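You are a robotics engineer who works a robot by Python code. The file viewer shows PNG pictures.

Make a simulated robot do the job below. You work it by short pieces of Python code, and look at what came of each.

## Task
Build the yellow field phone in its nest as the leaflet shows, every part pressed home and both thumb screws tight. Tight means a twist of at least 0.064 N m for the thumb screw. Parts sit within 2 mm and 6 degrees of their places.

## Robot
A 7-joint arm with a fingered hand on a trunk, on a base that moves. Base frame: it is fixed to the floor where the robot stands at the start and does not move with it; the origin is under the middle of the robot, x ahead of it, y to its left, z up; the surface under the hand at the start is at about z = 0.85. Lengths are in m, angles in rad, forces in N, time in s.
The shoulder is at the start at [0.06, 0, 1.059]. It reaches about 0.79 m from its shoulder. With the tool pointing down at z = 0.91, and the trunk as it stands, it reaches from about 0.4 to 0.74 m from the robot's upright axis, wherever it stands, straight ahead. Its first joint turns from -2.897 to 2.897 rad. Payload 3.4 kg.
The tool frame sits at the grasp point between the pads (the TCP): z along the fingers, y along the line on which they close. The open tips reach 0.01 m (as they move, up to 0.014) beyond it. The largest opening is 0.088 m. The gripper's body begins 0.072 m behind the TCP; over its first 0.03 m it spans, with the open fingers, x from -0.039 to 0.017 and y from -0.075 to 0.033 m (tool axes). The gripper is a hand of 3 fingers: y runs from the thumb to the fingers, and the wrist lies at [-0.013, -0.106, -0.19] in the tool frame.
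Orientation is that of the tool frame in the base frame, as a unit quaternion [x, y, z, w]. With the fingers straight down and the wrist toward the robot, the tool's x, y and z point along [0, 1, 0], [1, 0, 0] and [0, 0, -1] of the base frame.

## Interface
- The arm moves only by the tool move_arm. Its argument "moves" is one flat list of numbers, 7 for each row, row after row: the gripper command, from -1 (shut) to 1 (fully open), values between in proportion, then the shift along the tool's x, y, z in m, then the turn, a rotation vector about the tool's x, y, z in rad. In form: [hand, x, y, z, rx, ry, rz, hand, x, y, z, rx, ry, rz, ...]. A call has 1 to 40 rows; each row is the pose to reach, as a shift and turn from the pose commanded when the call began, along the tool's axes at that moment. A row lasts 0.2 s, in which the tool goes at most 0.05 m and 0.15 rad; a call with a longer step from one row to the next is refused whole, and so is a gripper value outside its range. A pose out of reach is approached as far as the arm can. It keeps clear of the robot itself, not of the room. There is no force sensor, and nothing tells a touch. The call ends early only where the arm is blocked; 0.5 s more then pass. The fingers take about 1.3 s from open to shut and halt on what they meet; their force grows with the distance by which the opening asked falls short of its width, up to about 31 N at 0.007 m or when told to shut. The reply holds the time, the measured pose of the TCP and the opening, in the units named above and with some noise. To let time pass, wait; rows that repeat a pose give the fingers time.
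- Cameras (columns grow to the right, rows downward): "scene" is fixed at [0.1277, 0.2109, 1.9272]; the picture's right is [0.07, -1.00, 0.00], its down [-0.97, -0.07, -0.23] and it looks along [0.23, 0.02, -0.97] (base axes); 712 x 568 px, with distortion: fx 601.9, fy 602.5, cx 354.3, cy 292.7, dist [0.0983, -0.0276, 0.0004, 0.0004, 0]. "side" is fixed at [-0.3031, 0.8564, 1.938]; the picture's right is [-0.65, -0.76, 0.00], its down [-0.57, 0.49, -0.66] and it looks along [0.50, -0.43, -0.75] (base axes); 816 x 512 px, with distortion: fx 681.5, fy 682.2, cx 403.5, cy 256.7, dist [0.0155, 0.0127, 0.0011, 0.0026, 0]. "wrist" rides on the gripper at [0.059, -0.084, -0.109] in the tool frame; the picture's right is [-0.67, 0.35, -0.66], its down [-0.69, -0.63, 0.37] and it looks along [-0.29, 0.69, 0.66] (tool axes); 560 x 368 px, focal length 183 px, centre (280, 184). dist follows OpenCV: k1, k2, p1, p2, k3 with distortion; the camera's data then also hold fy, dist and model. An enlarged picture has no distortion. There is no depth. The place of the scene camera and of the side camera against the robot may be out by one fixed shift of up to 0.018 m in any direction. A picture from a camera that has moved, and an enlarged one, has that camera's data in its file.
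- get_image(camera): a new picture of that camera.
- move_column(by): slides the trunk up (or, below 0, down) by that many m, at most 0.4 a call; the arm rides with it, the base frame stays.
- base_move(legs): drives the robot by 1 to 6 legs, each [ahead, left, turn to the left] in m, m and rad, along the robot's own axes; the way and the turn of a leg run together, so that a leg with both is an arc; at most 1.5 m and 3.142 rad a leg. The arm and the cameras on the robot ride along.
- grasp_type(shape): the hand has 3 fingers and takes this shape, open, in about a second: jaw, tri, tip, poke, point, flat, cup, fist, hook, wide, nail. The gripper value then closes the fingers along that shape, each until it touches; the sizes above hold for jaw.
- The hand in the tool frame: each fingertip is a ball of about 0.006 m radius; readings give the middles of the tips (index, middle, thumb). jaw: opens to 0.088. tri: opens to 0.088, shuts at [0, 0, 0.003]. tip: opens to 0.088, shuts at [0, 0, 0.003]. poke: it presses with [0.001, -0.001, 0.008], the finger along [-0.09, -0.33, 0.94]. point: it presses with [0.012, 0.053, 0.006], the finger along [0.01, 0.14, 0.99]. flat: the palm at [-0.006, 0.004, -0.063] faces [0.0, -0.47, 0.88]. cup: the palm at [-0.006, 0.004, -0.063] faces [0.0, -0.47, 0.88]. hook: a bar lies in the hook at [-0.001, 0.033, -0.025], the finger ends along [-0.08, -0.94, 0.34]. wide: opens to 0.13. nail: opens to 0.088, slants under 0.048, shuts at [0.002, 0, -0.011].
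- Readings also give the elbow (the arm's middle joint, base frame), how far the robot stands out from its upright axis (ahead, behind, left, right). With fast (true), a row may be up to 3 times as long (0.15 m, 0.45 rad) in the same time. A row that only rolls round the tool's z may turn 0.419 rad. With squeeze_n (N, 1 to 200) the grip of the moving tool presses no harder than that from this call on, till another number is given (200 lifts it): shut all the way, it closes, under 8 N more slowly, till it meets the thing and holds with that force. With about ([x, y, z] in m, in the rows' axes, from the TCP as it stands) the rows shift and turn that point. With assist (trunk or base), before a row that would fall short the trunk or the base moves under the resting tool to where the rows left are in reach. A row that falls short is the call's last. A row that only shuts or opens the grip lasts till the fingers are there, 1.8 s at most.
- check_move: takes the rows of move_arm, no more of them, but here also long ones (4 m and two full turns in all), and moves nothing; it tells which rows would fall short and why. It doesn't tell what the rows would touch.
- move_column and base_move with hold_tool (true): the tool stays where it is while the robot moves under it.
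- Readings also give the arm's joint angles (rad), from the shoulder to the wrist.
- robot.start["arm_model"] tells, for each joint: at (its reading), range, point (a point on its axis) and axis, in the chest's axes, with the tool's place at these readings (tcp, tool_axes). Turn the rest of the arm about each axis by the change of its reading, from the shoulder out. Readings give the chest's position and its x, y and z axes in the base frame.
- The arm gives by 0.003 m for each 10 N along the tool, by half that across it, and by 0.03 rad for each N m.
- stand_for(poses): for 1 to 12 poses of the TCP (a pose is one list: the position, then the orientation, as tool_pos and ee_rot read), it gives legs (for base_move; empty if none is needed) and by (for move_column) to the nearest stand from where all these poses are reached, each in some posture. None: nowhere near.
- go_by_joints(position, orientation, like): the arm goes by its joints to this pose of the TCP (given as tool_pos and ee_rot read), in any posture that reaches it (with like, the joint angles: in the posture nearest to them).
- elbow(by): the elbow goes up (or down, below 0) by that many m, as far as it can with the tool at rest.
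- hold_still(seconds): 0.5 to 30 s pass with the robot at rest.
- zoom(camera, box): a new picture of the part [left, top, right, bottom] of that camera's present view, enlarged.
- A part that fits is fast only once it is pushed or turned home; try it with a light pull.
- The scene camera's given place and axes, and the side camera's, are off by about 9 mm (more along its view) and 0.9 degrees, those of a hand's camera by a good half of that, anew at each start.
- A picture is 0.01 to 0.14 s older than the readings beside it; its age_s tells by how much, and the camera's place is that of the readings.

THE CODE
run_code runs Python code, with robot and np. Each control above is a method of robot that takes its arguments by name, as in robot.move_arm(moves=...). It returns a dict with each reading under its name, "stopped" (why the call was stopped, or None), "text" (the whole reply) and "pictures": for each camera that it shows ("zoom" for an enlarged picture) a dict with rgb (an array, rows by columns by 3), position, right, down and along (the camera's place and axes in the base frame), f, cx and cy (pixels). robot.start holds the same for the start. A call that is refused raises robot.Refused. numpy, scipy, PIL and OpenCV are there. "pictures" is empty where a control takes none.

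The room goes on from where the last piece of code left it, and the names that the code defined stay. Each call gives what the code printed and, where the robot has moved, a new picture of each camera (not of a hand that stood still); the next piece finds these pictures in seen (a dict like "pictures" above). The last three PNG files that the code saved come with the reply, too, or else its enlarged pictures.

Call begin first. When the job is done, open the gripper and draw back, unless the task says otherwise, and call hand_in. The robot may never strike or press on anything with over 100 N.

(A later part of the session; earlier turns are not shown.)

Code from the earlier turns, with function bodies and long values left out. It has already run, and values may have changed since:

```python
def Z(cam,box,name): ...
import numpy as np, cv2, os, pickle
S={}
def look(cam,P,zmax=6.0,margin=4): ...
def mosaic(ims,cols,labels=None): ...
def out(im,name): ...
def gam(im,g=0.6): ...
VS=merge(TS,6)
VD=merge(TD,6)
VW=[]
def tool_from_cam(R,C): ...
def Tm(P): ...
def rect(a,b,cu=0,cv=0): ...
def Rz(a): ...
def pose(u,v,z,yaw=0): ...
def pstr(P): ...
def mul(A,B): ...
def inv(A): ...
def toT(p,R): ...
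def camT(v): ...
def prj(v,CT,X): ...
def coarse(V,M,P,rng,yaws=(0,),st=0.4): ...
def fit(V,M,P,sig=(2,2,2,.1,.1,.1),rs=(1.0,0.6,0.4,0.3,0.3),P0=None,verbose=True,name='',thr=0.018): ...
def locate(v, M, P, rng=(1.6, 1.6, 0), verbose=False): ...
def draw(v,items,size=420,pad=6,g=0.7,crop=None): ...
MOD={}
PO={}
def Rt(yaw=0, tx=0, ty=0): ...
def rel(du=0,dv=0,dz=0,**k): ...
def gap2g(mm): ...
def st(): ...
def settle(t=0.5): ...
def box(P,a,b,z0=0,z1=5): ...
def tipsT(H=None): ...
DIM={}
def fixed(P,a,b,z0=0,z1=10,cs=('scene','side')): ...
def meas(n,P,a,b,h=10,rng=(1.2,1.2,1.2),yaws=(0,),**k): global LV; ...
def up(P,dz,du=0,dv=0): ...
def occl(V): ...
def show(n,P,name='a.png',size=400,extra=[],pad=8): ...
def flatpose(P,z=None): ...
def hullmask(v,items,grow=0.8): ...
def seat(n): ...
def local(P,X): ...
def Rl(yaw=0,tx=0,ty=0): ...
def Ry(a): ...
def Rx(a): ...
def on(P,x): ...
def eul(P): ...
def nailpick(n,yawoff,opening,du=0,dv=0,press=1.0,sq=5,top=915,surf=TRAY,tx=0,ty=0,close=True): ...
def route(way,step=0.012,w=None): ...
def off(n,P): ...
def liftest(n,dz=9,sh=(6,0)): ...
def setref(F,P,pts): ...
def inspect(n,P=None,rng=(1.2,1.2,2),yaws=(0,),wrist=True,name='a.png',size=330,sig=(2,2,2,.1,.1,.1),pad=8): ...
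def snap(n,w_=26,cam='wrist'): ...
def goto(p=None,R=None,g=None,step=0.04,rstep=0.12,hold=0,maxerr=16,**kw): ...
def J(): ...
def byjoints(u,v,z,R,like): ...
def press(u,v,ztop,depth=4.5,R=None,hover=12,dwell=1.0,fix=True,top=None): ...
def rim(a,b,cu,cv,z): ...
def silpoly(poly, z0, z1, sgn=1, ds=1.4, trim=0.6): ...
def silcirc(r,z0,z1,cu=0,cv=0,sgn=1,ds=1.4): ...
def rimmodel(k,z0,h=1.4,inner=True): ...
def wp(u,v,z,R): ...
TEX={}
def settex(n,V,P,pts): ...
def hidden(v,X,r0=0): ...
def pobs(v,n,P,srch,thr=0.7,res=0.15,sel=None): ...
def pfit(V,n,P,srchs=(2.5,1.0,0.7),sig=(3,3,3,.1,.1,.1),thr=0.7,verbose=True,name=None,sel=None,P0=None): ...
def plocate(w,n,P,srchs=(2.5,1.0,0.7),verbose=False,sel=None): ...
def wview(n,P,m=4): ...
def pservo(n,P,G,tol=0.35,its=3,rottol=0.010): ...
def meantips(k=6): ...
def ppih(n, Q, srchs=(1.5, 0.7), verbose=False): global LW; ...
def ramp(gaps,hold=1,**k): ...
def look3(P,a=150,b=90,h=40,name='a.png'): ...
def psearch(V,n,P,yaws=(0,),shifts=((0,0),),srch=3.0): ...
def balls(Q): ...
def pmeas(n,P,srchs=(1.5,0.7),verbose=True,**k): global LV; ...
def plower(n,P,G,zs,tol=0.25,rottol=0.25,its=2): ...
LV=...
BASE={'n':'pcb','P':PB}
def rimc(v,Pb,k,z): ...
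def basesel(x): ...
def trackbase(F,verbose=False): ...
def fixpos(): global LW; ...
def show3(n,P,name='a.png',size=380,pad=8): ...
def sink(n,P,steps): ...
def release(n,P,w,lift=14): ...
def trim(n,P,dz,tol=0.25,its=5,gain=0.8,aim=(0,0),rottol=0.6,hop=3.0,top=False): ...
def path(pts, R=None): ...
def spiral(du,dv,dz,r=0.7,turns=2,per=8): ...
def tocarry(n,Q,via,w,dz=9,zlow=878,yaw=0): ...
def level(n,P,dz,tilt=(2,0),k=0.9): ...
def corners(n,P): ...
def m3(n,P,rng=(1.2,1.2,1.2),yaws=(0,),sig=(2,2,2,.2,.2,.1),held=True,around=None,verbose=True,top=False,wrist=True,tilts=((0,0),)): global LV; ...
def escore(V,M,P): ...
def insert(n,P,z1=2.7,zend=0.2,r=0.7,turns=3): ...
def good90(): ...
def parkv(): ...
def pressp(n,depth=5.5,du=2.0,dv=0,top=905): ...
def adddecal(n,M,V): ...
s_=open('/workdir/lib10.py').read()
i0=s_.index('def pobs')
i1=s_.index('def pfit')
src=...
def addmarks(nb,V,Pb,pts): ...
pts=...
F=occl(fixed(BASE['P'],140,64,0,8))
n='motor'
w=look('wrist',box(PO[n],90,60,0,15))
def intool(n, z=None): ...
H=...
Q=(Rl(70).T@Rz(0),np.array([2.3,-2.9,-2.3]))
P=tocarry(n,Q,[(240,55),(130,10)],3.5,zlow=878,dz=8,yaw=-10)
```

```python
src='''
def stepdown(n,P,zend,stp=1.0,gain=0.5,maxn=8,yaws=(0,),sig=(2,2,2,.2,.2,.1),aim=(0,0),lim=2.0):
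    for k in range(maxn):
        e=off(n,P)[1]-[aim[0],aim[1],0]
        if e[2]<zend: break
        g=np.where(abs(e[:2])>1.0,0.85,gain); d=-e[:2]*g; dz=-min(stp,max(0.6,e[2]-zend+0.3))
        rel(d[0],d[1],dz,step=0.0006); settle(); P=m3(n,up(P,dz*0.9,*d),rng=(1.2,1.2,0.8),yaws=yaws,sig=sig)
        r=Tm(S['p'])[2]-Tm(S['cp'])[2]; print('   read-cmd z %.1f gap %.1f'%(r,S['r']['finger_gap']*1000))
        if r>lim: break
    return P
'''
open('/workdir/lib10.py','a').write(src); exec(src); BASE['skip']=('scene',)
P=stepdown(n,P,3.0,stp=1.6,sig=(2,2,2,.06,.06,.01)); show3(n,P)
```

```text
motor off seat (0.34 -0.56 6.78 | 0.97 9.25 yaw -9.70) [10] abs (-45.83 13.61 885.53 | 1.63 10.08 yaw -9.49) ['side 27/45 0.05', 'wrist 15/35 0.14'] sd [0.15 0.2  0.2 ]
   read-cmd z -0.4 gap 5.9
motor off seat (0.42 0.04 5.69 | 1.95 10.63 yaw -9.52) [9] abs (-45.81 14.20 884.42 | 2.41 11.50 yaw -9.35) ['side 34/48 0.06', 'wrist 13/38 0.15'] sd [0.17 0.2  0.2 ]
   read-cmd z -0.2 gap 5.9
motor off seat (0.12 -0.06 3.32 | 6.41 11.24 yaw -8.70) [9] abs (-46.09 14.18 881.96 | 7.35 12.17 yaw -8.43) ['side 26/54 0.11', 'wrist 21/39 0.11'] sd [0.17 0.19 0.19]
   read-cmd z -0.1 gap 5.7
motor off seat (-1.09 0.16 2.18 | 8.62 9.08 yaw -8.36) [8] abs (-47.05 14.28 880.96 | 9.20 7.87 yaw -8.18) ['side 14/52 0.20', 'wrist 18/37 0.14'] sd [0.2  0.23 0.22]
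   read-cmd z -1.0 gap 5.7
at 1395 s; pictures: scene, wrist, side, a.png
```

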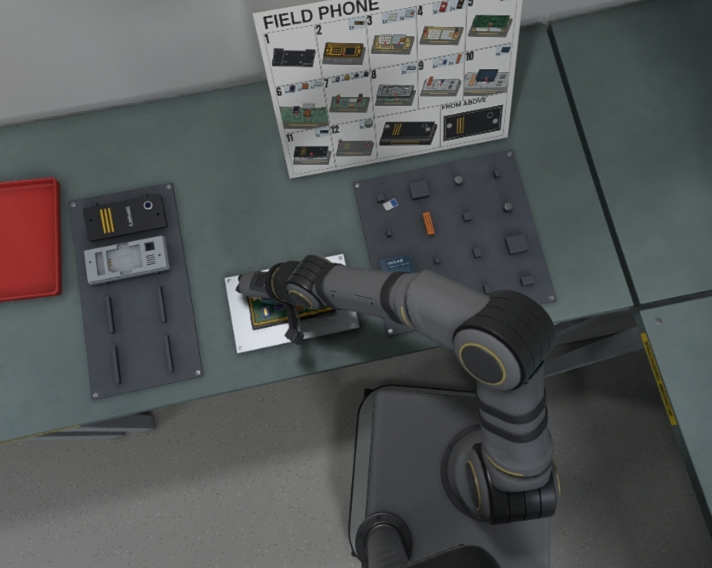

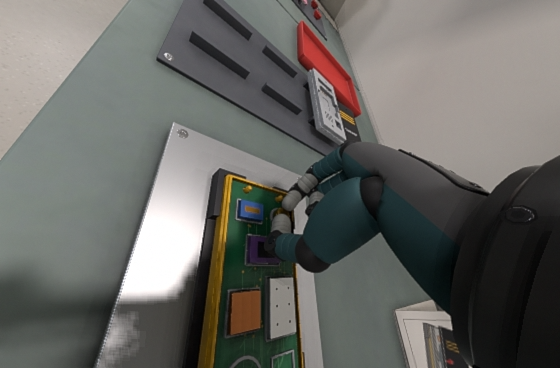

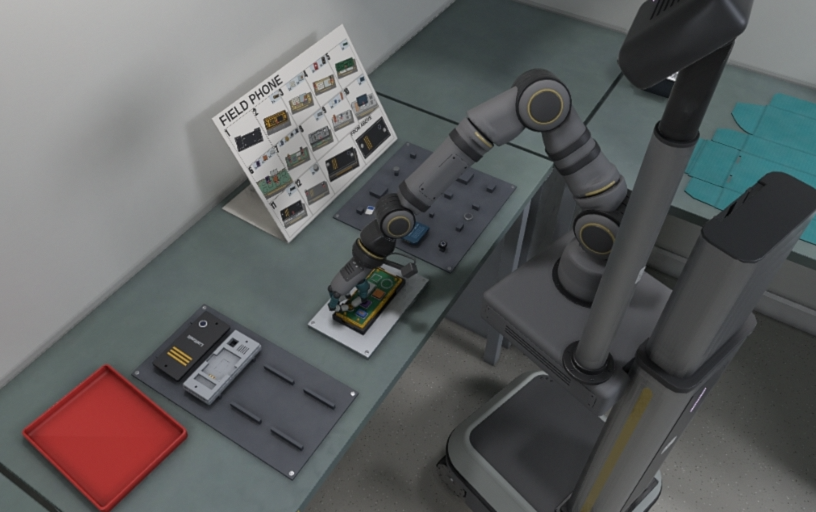

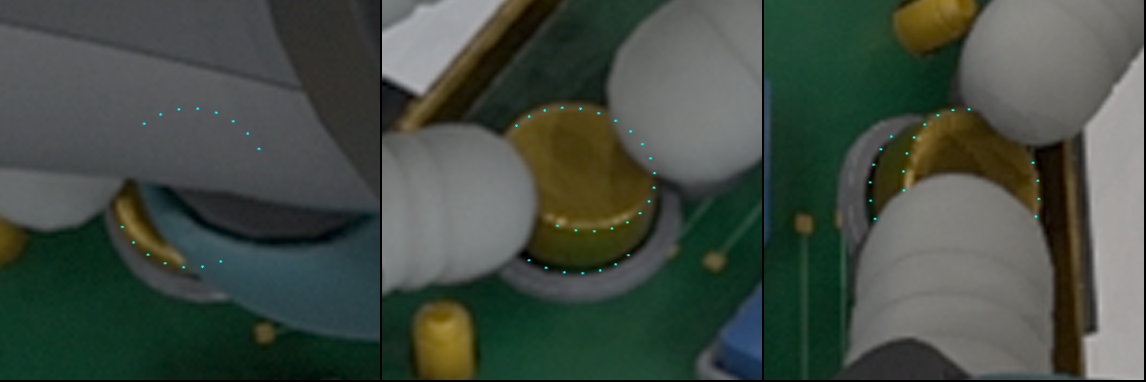

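```python
spiral(0.4,0,-2.0,r=0.6,turns=3); st(); P=m3(n,(Rx(3)@Ry(6),seat(n)[1]+[0,0,0.4]),sig=(2,2,2,.06,.06,.01)); show3(n,P,'b.png')
ramp([10,14.5],hold=3); st(); rel(dz=4,step=0.001); rel(dz=14,step=0.005); BASE['skip']=(); parkv(); J()
P=inspect(n,name='a.png',size=330,sig=(2,2,2,.1,.1,.001))
```

```text
t 1400.6 cmd [-47.47  16.46 878.01] read-cmd [-1.  -0.8 -0.2] gap 5.7 tips [[2.7, 7.4, -10.0], [-6.7, -3.0, -48.0], [2.3, -13.3, -11.0]]
motor off seat (-0.03 0.27 0.14 | 3.92 7.11 yaw 0.37) [9] abs (-46.05 14.62 878.85 | 4.59 7.96 yaw 0.50) ['side 25/47 0.09', 'wrist 7/33 0.24'] sd [0.2  0.21 0.22]
t 1403.1 cmd [-47.47  16.46 878.01] read-cmd [-1.  -0.8 -0.2] gap 12.7 tips [[1.6, 13.5, -10.2], [-6.8, -3.0, -40.0], [2.1, -14.2, -11.3]]
joints [0.244, 0.937, 1.189, 1.663, -0.337, 0.773, -1.031]
motor off seat (-0.40 0.25 -0.43 | 0.69 2.14 yaw 0.09) [18] abs (-46.47 14.69 878.29 | 0.70 2.25 yaw 0.06) ['scene 15/52 0.18', 'side 25/52 0.15', 'wrist 40/52 0.07'] sd [0.1  0.12 0.08]
at 1408 s; pictures: scene, wrist, side, b.png, a.png
```

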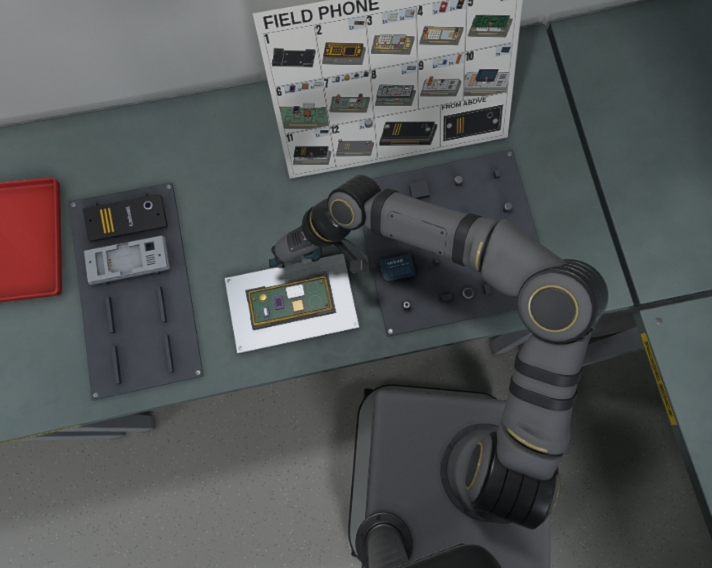

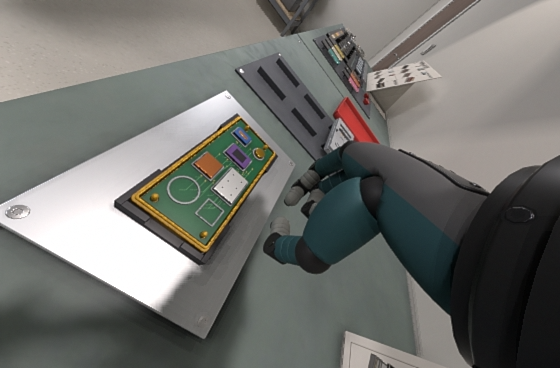

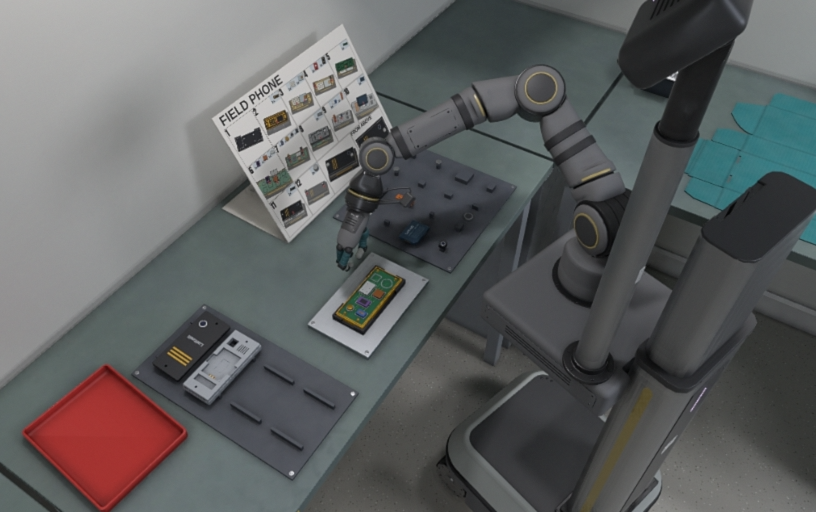

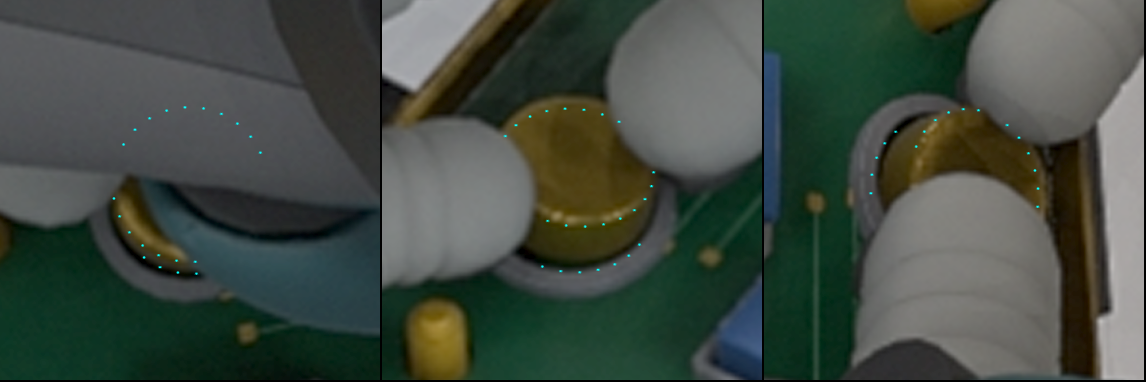

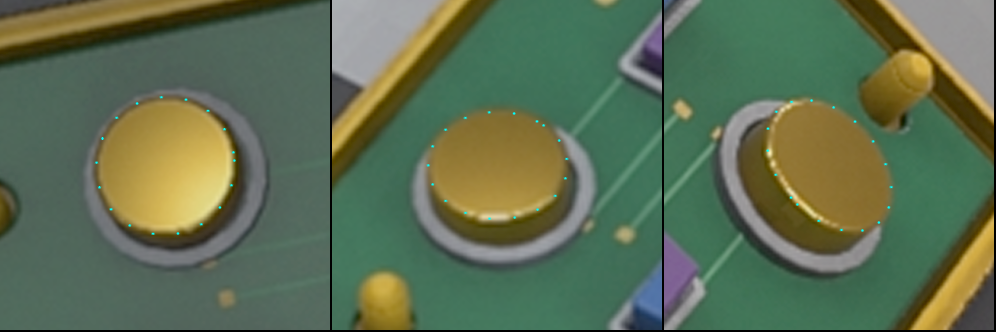

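```python
BASE['placed'].append('motor')
P0=pose(272.2,20.6,866.2); M=MOD['motor']; ims=[]
for v in [VS,VD]+VW:
    uv=prj(v,camT(v),on(P0,(0,0,3))); H_,W_=v.rgb.shape[:2]
    if 20<uv[0]<W_-20 and 20<uv[1]<H_-20 and (on(P0,(0,0,3))-camT(v)[1])@camT(v)[0][:,2]>0:
        ims.append(draw(v,[(M[:1],P0)],size=300,pad=4,crop=M[:,:3]+P0[1]))
ims=ims[:5]+[draw(v,[(M[:1],P)],size=300,pad=4,crop=M[:,:3]+P[1]) for v in LV]
out(mosaic(ims,4),'a.png')
Z('scene',[335,68,369,96],'b.png')
```

```text
at 1408 s; pictures: a.png, b.png
```

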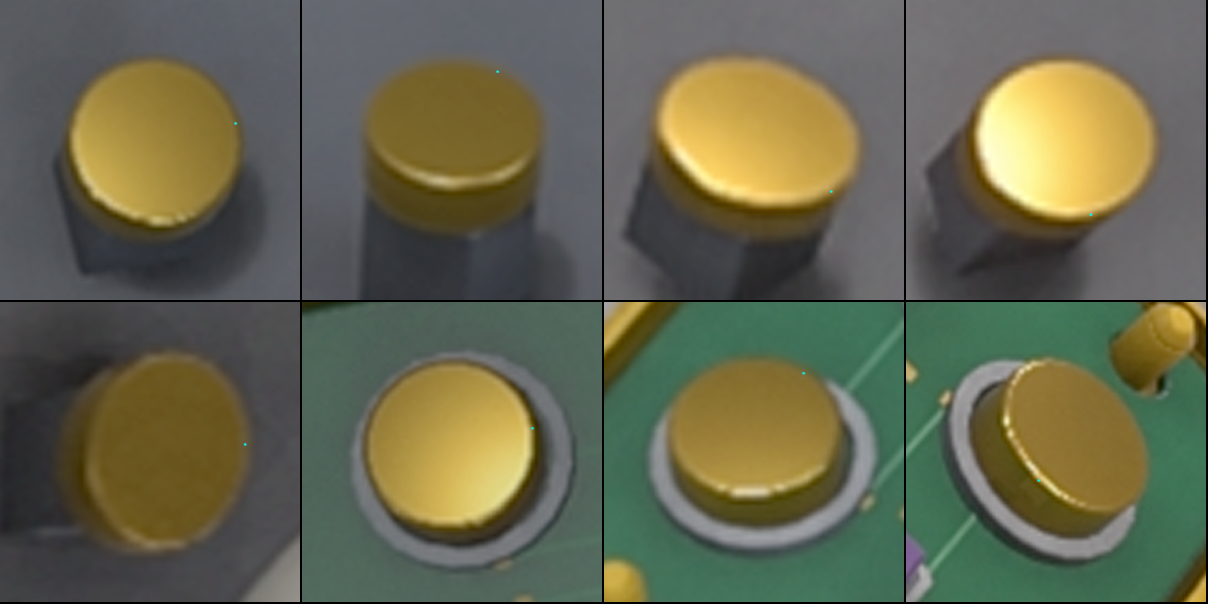

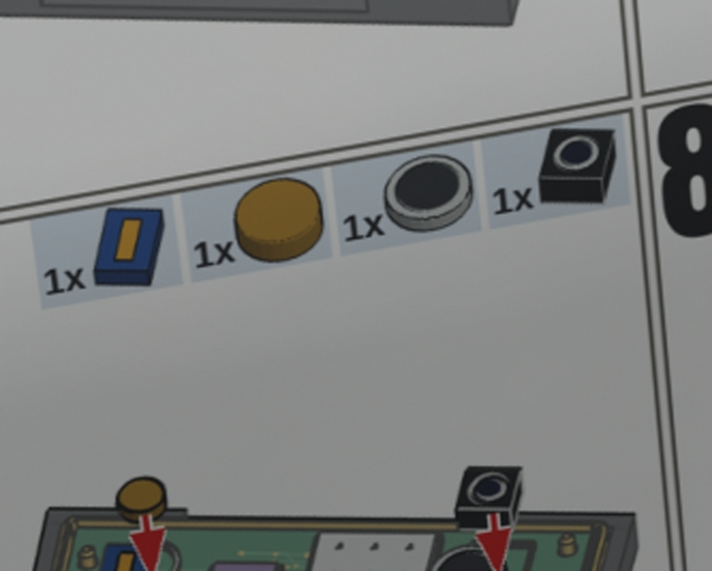

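```python
n='spk'; NAILC=np.array([1.9,0,-11.0])
route([((150,30,930),Rt(80)),((313,-30,925),Rt(50))],step=0.035); J()
P=meas(n,PO[n],20,20,6,rng=(0.8,0.8,0),sig=(1,1,.02,.002,.002,.001))
nailpick(n,48,27,close=False)
Q,H=intool(n); print(Q[1])
if abs(Q[1][0]-2.0)>0.7:
    d=H[0]@np.array([Q[1][0]-2.0,0,0]); rel(dz=2.5,step=0.001); rel(d[0],d[1],0,step=0.001); rel(dz=-2.5,step=0.001); settle(); Q,H=intool(n); print(Q[1])
if abs(Q[1][0]-2.0)<1.1:
    goto(g=gap2g(9),hold=4,squeeze_n=5); settle(); st()
    Q=liftest(n,dz=9,sh=(-2.5,2.5)); print(pstr(Q))
```

```text
joints [1.592, 0.73, 1.567, 2.285, -0.187, 0.637, -1.141]
spk (312.93 -48.65 854.20 | 0.03 -0.06 yaw -0.62) ['scene 153/184 0.06', 'side 92/191 0.14'] sd [0.04 0.03 0.02]
servo 1 d=[-0.5   0.15 -0.34] rot(mrad)=[3.7 2.1 0.4]
servo 2 d=[ 0.8   0.15 -0.47] rot(mrad)=[5.4 1.6 0.8]
t 1420.1 cmd [314.8  -46.74 852.94] read-cmd [ 0.1 -1.   0.1] gap 26.0 tips [[0.9, 19.3, -10.5], [-6.8, -3.0, -40.0], [1.6, -20.6, -11.0]]
t 1421.4 cmd [314.8  -46.74 848.91] read-cmd [0.6 0.3 0.3] gap 27.3 tips [[1.8, 18.5, -10.2], [-6.8, -3.0, -40.0], [1.6, -20.6, -11.0]]
[ 3.2639 -0.2769 -4.5031]
[ 1.3378 -0.9932 -4.508 ]
t 1426.6 cmd [313.94 -47.67 848.91] read-cmd [-0.1  0.   0.4] gap 16.0 tips [[2.3, 12.2, -11.2], [-7.4, -2.1, -47.4], [2.2, -15.2, -12.0]]
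t 1430.3 cmd [313.94 -47.67 857.91] read-cmd [ 0.1  1.5 -0.2] gap 15.2 tips [[2.3, 12.2, -11.2], [-7.4, -2.1, -47.4], [2.2, -15.2, -12.0]]
spk (314.61 -48.60 861.67 | 0.44 -2.99 yaw 5.81) ['scene 56/150 0.08', 'side 72/145 0.13'] sd [0.11 0.1  0.16]
  wrist (315.87 -47.88 860.98 | -0.89 -2.50 yaw 5.72) ['wrist 86/123 0.05'] sd [0.14 0.55 0.51]
tips in part [[-10.3, 9.8, 7.1], [8.1, -10.6, 7.2]]
shift [-0.19  0.12  2.11] turn [-5.5  2.  -0.1]
t 1434.4 cmd [313.94 -47.67 857.91] read-cmd [-0.3  0.9  0.8] gap 14.6 tips [[2.0, 11.7, -10.4], [-7.7, -1.9, -47.7], [1.4, -16.4, -11.5]]
spk (314.20 -48.77 862.19 | 7.26 2.56 yaw 5.97) ['scene 57/153 0.13', 'side 48/151 0.19'] sd [0.11 0.11 0.14]
  wrist (315.81 -48.61 860.34 | 5.48 5.64 yaw 6.30) ['wrist 95/126 0.03'] sd [0.14 0.58 0.53]
tips in part [[-9.9, 10.2, 5.3], [9.1, -10.0, 9.7]]
(0.94 -1.99 -2.36 | -178.22 -3.80 yaw -138.34)
at 1434 s; pictures: scene, wrist, side, a.png
```

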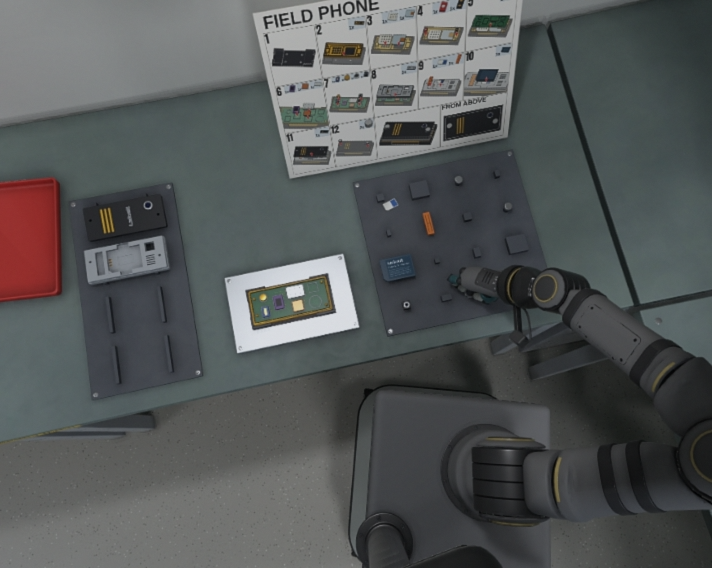

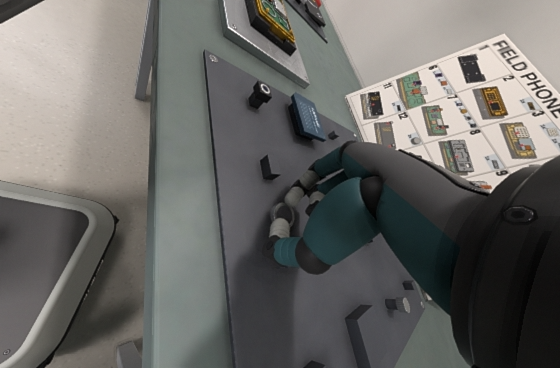

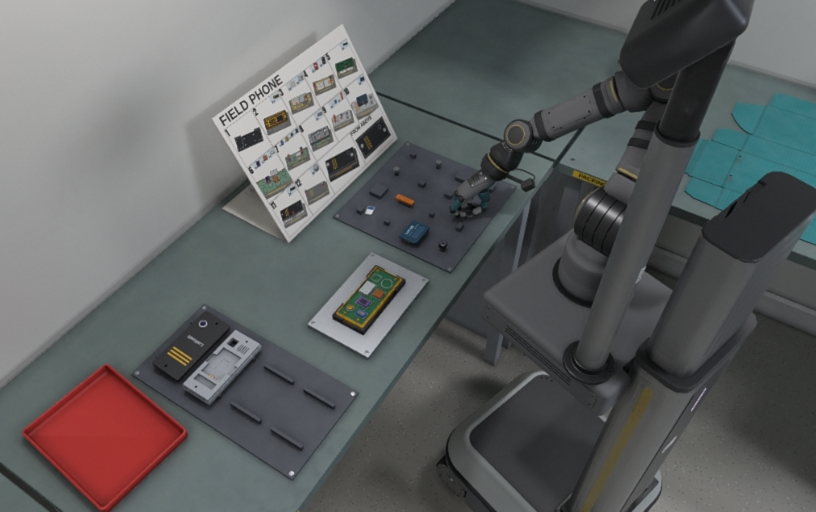

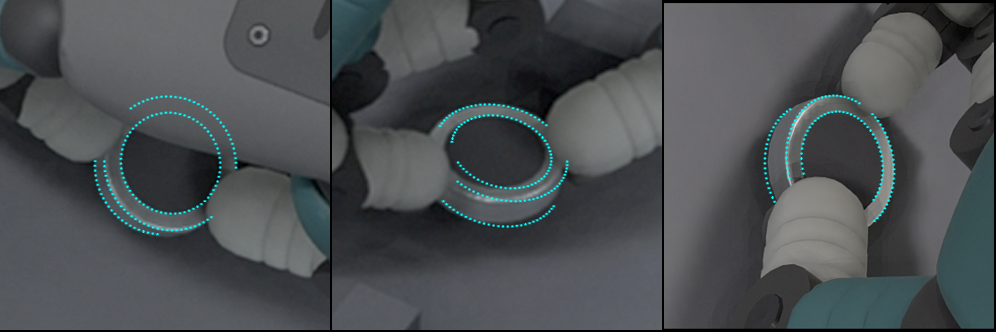

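```python
Q=(Rl(98).T,np.array([1.5,-2.0,-2.6]))
P=tocarry(n,Q,[(280,-10),(220,-5),(140,-10)],11,zlow=881,dz=8.5)
P=m3(n,P,tilts=((0,0),(6,0),(0,6)),sig=(2,2,2,.2,.2,.001)); show3(n,P,'b.png')
P=stepdown(n,P,3.4,stp=1.6,sig=(2,2,2,.1,.1,.001)); show3(n,P)
```

```text
t 1444.2 cmd [ 39.74 -10.4  885.63] read-cmd [-2.2 -0.1 -0.7] gap 15.4 tips [[1.9, 13.6, -11.3], [-7.7, -1.9, -47.7], [2.1, -15.4, -12.3]]
joints [0.38, 0.925, 1.243, 1.934, -0.36, 0.684, -1.124]
shift [-0.75  1.79  0.8 ] turn [-3.3  2.6  0. ]
spk off seat (-2.08 0.61 8.57 | -3.12 3.90 yaw -4.69) [2] abs (39.94 -10.89 887.26 | -3.54 3.61 yaw -10.23) ['scene 47/160 0.06', 'side 46/141 0.16', 'wrist 83/129 0.08'] sd [0.06 0.06 0.08]
spk off seat (-2.11 0.71 8.46 | -3.83 3.26 yaw -4.73) [2] abs (39.89 -10.83 887.19 | -3.83 3.24 yaw -4.76) ['scene 52/162 0.07', 'side 45/140 0.16', 'wrist 88/129 0.08'] sd [0.06 0.06 0.06]
spk off seat (-0.30 0.72 6.94 | -3.52 3.77 yaw -4.74) [1] abs (41.71 -10.83 885.67 | -3.53 3.80 yaw -4.75) ['scene 52/159 0.06', 'side 48/145 0.14', 'wrist 79/128 0.09'] sd [0.05 0.06 0.06]
   read-cmd z -0.4 gap 15.4
spk off seat (0.71 -0.46 4.54 | -4.15 8.28 yaw -4.79) [2] abs (42.71 -12.05 883.27 | -4.19 8.43 yaw -4.82) ['scene 34/155 0.16', 'side 47/140 0.16', 'wrist 66/131 0.13'] sd [0.06 0.07 0.07]
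   read-cmd z -0.3 gap 14.9
pfit: nothing seen
spk off seat (-0.47 -1.11 2.99 | -0.59 4.75 yaw -4.38) [0] abs (41.54 -12.70 881.73 | -0.57 4.20 yaw -4.40) ['scene 19/156 0.26', 'side 20/138 0.26', 'wrist 66/130 0.10'] sd [0.07 0.08 0.09]
   read-cmd z -0.2 gap 14.6
at 1449 s; pictures: scene, wrist, side, b.png, a.png
```

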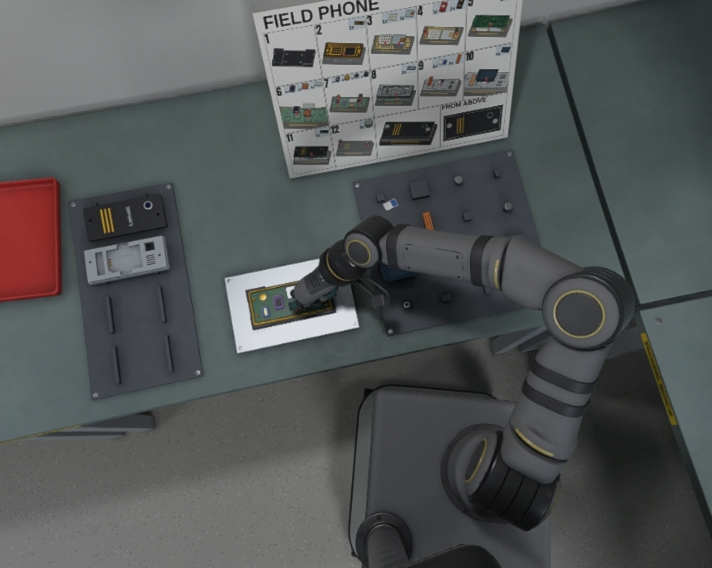

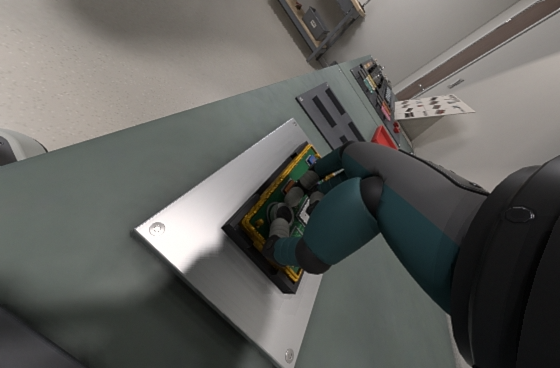

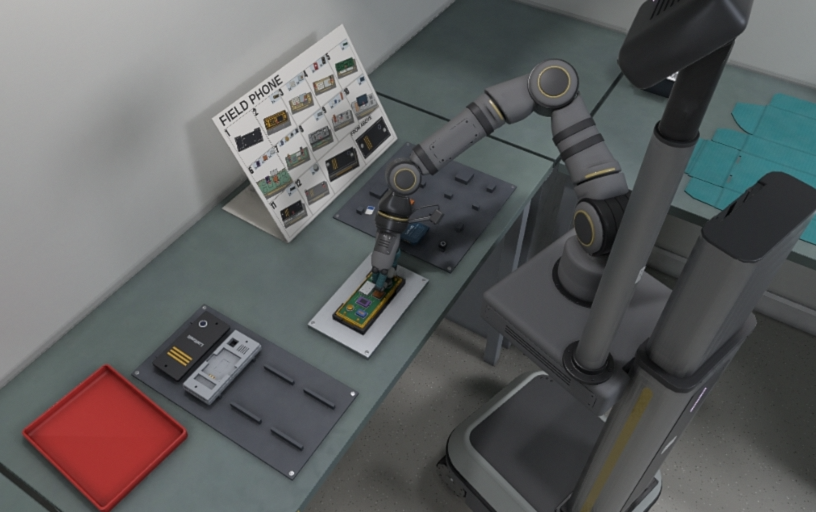

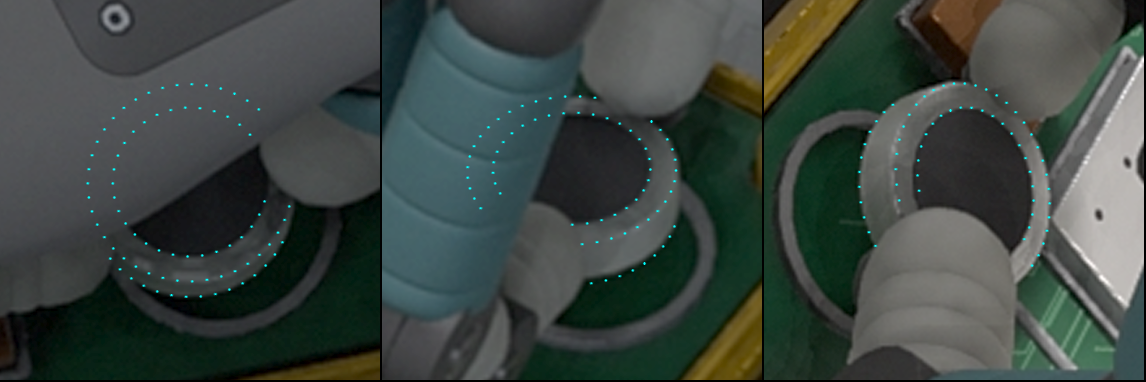

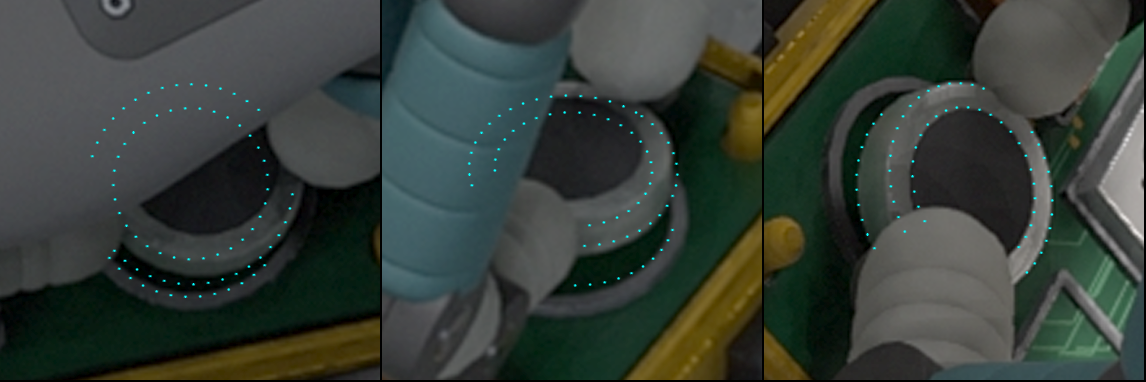

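```python
def refit(n,P,tilts,rng=(2.8,2.8,2.4),M=None):
    M=MOD[n] if M is None else M; w=LV[2]; res=[]
    for tx,ty in tilts:
        P1=(Rx(tx)@Ry(ty)@flatpose(P)[0],P[1]); Q=fit([w],M,coarse([w],M,P1,(2,2,1.2)),sig=(3,3,3,.15,.15,.001),verbose=False); res.append((escore([w],M,Q),Q))
    res.sort(key=lambda a:-a[0]); print([(round(s,2),eul(Q).round(1)[:2].tolist()) for s,Q in res[:4]]); Q=res[0][1]; w.Q=Q
    V=LV[:2]; Q2=fit(V,M,coarse(V,M,(Q[0],P[1]),rng),sig=(3,3,3,.02,.02,.001),name='fixed'); print('wrist',pstr(off(n,Q)),'fixed',pstr(off(n,Q2))); return Q2
P=refit(n,P,[(a_,b_) for a_ in (-15,-7,0) for b_ in (0,7)]); show(n,P,size=380); st(); print([local(P,t).round(1) for t in tipsT()])
```

```text
[(np.float64(0.89), [-1.9, 9.9]), (np.float64(0.89), [-2.2, 9.3]), (np.float64(0.88), [-2.2, 9.9]), (np.float64(0.82), [-3.0, 7.0])]
fixed (42.57 -11.01 882.37 | -1.99 9.60 yaw -4.65) ['scene 46/150 0.05', 'side 37/142 0.17'] sd [0.1  0.08 0.18]
wrist (-2.06 -0.58 1.47 | -1.94 9.87 yaw -4.62) fixed (0.56 0.56 3.64 | -1.99 9.60 yaw -4.63)
t 1449.3 cmd [ 41.33 -10.89 880.99] read-cmd [-1.2 -0.5 -0.2] gap 14.6 tips [[1.5, 12.4, -10.4], [-7.7, -1.9, -47.7], [1.6, -15.9, -10.8]]
[array([-15.5,  -5. ,   6.2]), array([-9.9,  5.7, 45.3]), array([11.7,  0.9, 11.4])]
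at 1449 s; pictures: a.png
```

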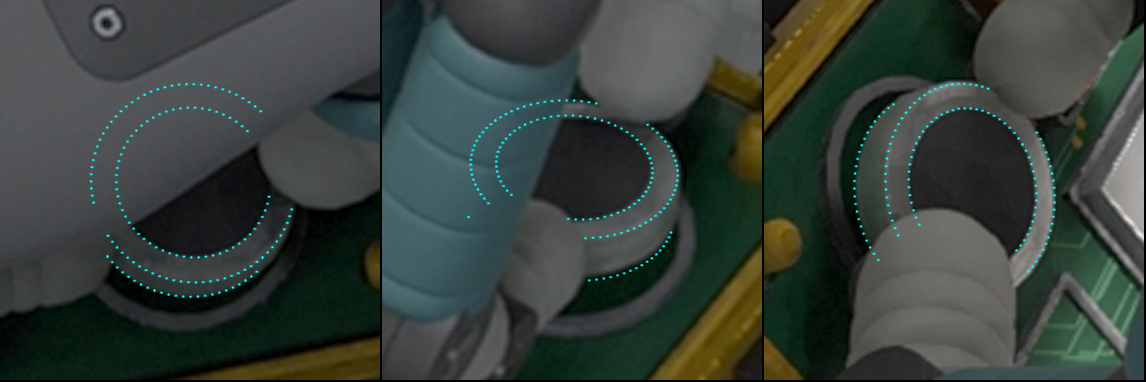

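```python
def m2(n,P,tilts=None,rng=(1.6,1.6,1.6)):
    global LV
    a,b,h=DIM[n]; F=occl(fixed(P,a,b,0,h)); LV=F+occl([look('wrist',box(P,a+14,b+14,-4,h))])
    for v in F: v.mask=hullmask(v,[(MOD[n],P)],grow=2.0)
    trackbase(F)
    for v in F: v.mask=None
    e=eul(P); return refit(n,P,tilts or [(e[0],e[1]),(e[0],e[1]-5)],rng)
rel(-0.5,-0.45,-1.3,step=0.0006); settle(); P=m2(n,up(P,-1.3,-0.5,-0.45)); st(); e=off(n,P)[1]
if max(abs(e[:2]))<1.2:
    spiral(-e[0]*0.6,-e[1]*0.6,-1.6,r=0.5,turns=2); st(); P=m2(n,up(P,-1.3,-e[0]*0.6,-e[1]*0.6))
show(n,P,size=380)
```

```text
[(np.float64(0.86), [-2.0, 8.4]), (np.float64(0.82), [-2.1, 7.0])]
fixed (42.91 -11.17 881.77 | -2.09 8.88 yaw -4.94) ['scene 49/153 0.09', 'side 44/142 0.17'] sd [0.1  0.08 0.18]
wrist (-1.36 0.76 -0.31 | -2.01 8.35 yaw -4.90) fixed (0.91 0.41 3.04 | -2.09 8.88 yaw -4.91)
t 1450.6 cmd [ 40.83 -11.34 879.69] read-cmd [1.4 2.1 0. ] gap 14.6 tips [[1.5, 12.4, -10.4], [-7.7, -1.9, -47.7], [1.6, -15.9, -10.8]]
t 1454.5 cmd [ 40.28 -11.58 878.09] read-cmd [-0.6 -0.5 -0.2] gap 14.6 tips [[1.5, 12.4, -10.4], [-7.7, -1.9, -47.7], [1.6, -15.9, -10.8]]
[(np.float64(0.83), [-4.2, 8.9]), (np.float64(0.83), [-4.2, 8.9])]
fixed (41.65 -12.51 879.65 | -3.87 8.43 yaw -5.23) ['scene 35/151 0.14', 'side 56/139 0.13'] sd [0.12 0.11 0.18]
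wrist (0.62 -2.27 2.10 | -4.19 8.93 yaw -5.26) fixed (-0.37 -0.88 0.92 | -3.87 8.43 yaw -5.21)
at 1455 s; pictures: scene, wrist, side, a.png
```

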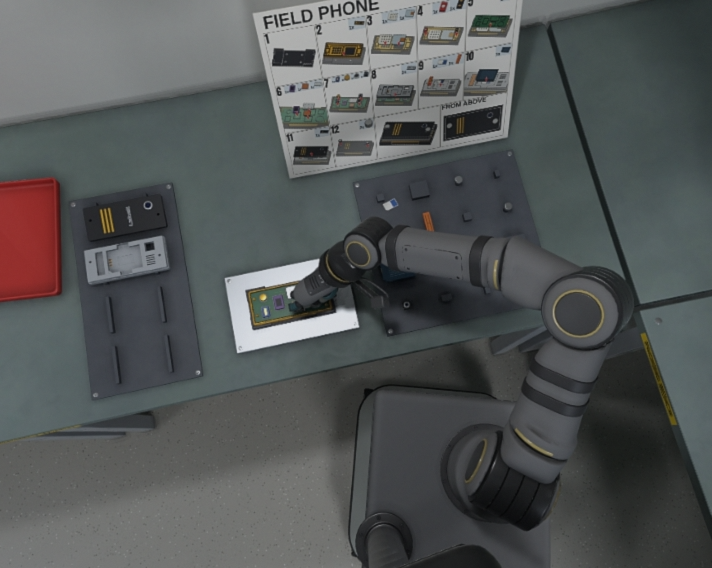

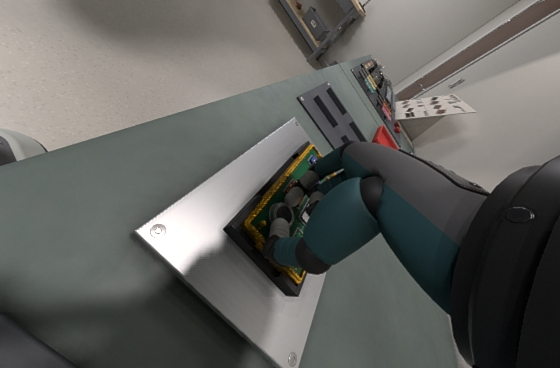

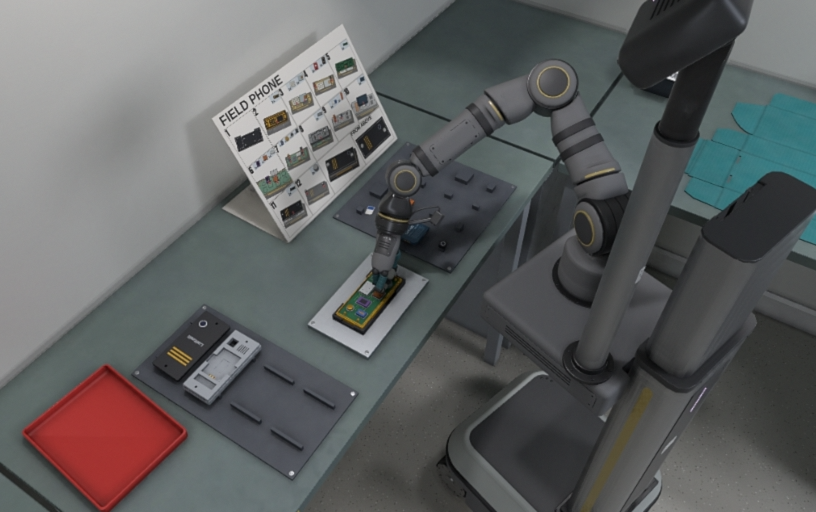

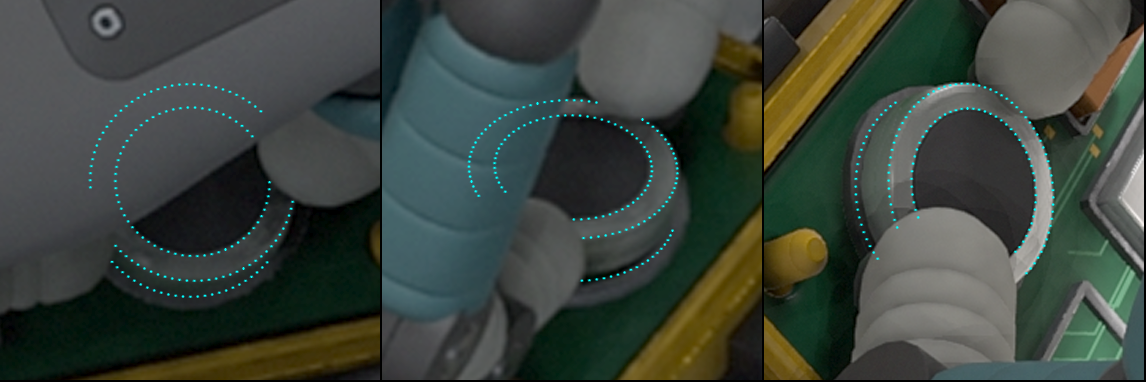

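```python
rel(0.6,1.0,-0.2,step=0.0003); settle(); P=m2(n,up(P,0,0.4,0.7)); st(); show(n,P,'b.png',size=330)
ramp([18.5,23],hold=3); st(); rel(dz=4,step=0.001); rel(dz=14,step=0.005); parkv(); J()
P=inspect(n,name='a.png',size=330,sig=(2,2,2,.1,.1,.001))
```

```text
[(np.float64(0.87), [-3.0, 8.7]), (np.float64(0.87), [-3.4, 8.8])]
fixed (41.29 -12.23 880.66 | -2.51 8.21 yaw -5.27) ['scene 44/154 0.08', 'side 42/140 0.15'] sd [0.1  0.09 0.17]
wrist (0.27 -0.49 1.23 | -2.98 8.68 yaw -5.34) fixed (-0.72 -0.72 1.93 | -2.51 8.21 yaw -5.27)
t 1455.9 cmd [ 40.88 -10.58 877.89] read-cmd [-0.7 -0.2  0.3] gap 14.6 tips [[1.5, 12.4, -10.4], [-7.7, -1.9, -47.7], [1.6, -15.9, -10.8]]
t 1458.4 cmd [ 40.88 -10.58 877.89] read-cmd [-0.3 -0.3  0.4] gap 21.9 tips [[2.4, 17.0, -10.1], [-8.3, -2.9, -40.3], [2.0, -17.5, -11.2]]
joints [0.237, 0.93, 1.18, 1.662, -0.332, 0.775, -1.031]
spk off seat (-0.14 0.04 -0.61 | -0.04 -0.65 yaw 0.04) [22] abs (41.45 -11.51 878.11 | -0.04 -0.66 yaw 0.00) ['scene 104/153 0.09', 'side 125/153 0.07', 'wrist 131/153 0.07'] sd [0.05 0.06 0.05]
at 1464 s; pictures: scene, wrist, side, b.png, a.png
```

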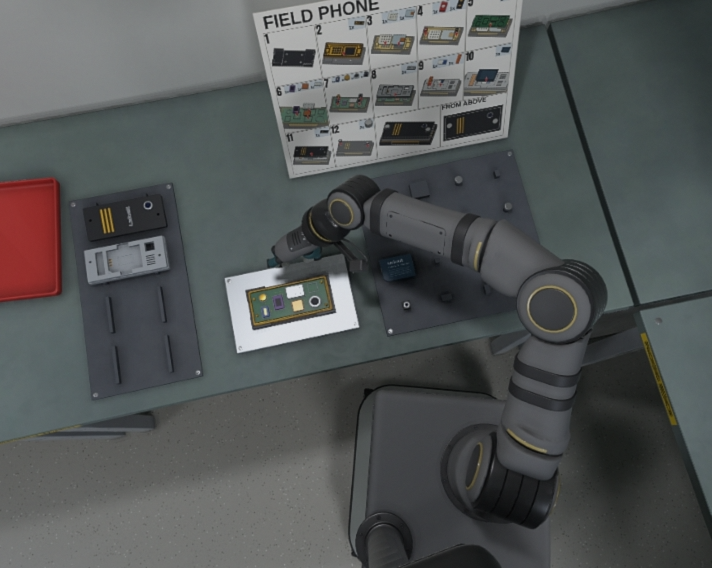

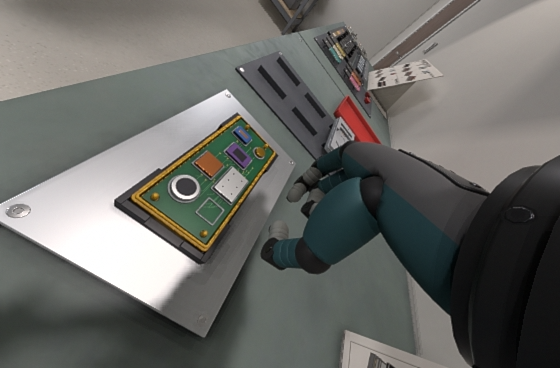

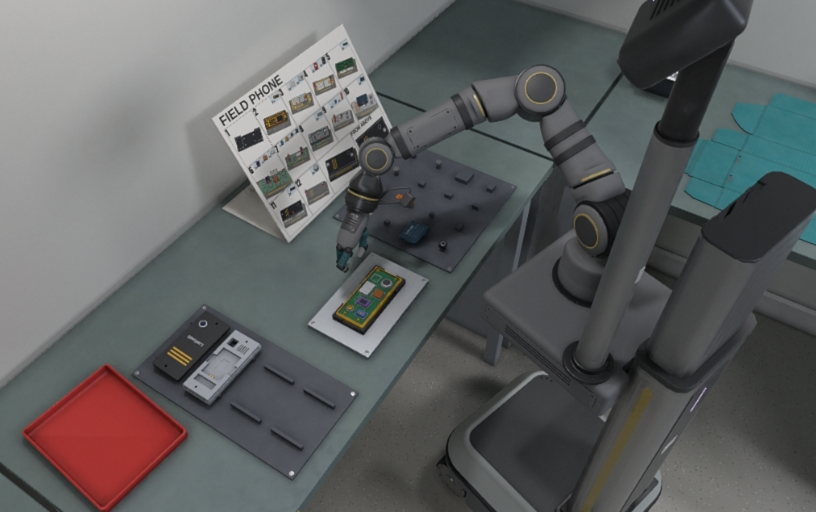

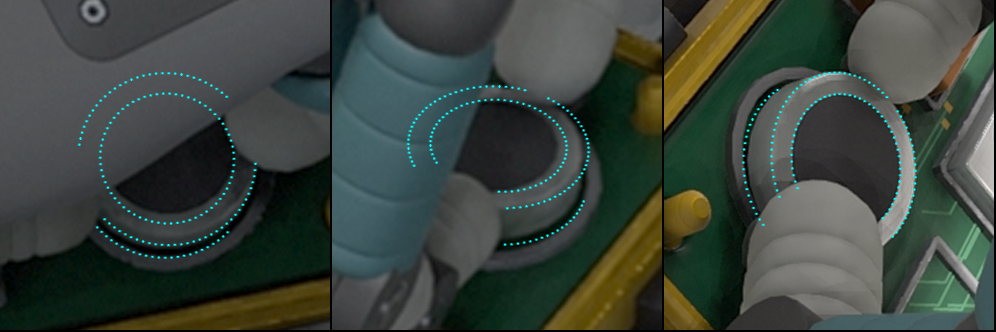

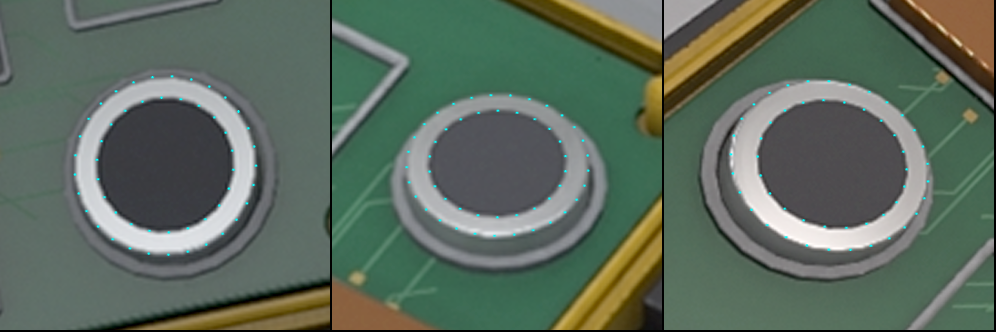

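```python
BASE['placed'].append('spk'); n='cam'
route([((120,10,930),Rt(90)),((198,-49,915),Rt(90))],step=0.03); J()
V=fixed(PO[n],16,16,-5,12)+[look('wrist',box(PO[n],20,20,-6,14))]
M=MOD[n]; print(np.unique(M[:,2].round(1),return_counts=True))
P=fit(V[:2]+[VS,VD],M,PO[n],name='cam'); locate(V[2],M,PO[n],rng=(1.6,1.6,1.6))
out(mosaic([draw(v,[(M[::2],PO[n])],size=380,pad=5,g=0.45) for v in V+[VS,VD,VW[0]]],3),'a.png')
```

```text
joints [1.141, 0.86, 1.524, 2.222, -0.29, 0.848, -1.332]
(array([0. , 0.9, 1.6, 2.4, 3.1, 3.9, 4.6, 5.3, 6.1, 6.8, 7.6, 8.3, 9.2, 9.6]), array([72,  4,  4,  4,  4,  4,  4,  4,  4,  4,  4,  4, 72, 73]))
cam (198.48 -49.39 866.29 | 0.74 -1.71 yaw -0.18) ['scene 72/185 0.14', 'side 92/214 0.16', 'scene 81/185 0.16', 'side 109/214 0.14'] sd [0.11 0.07 0.08]
at 1468 s; pictures: scene, wrist, side, a.png
```

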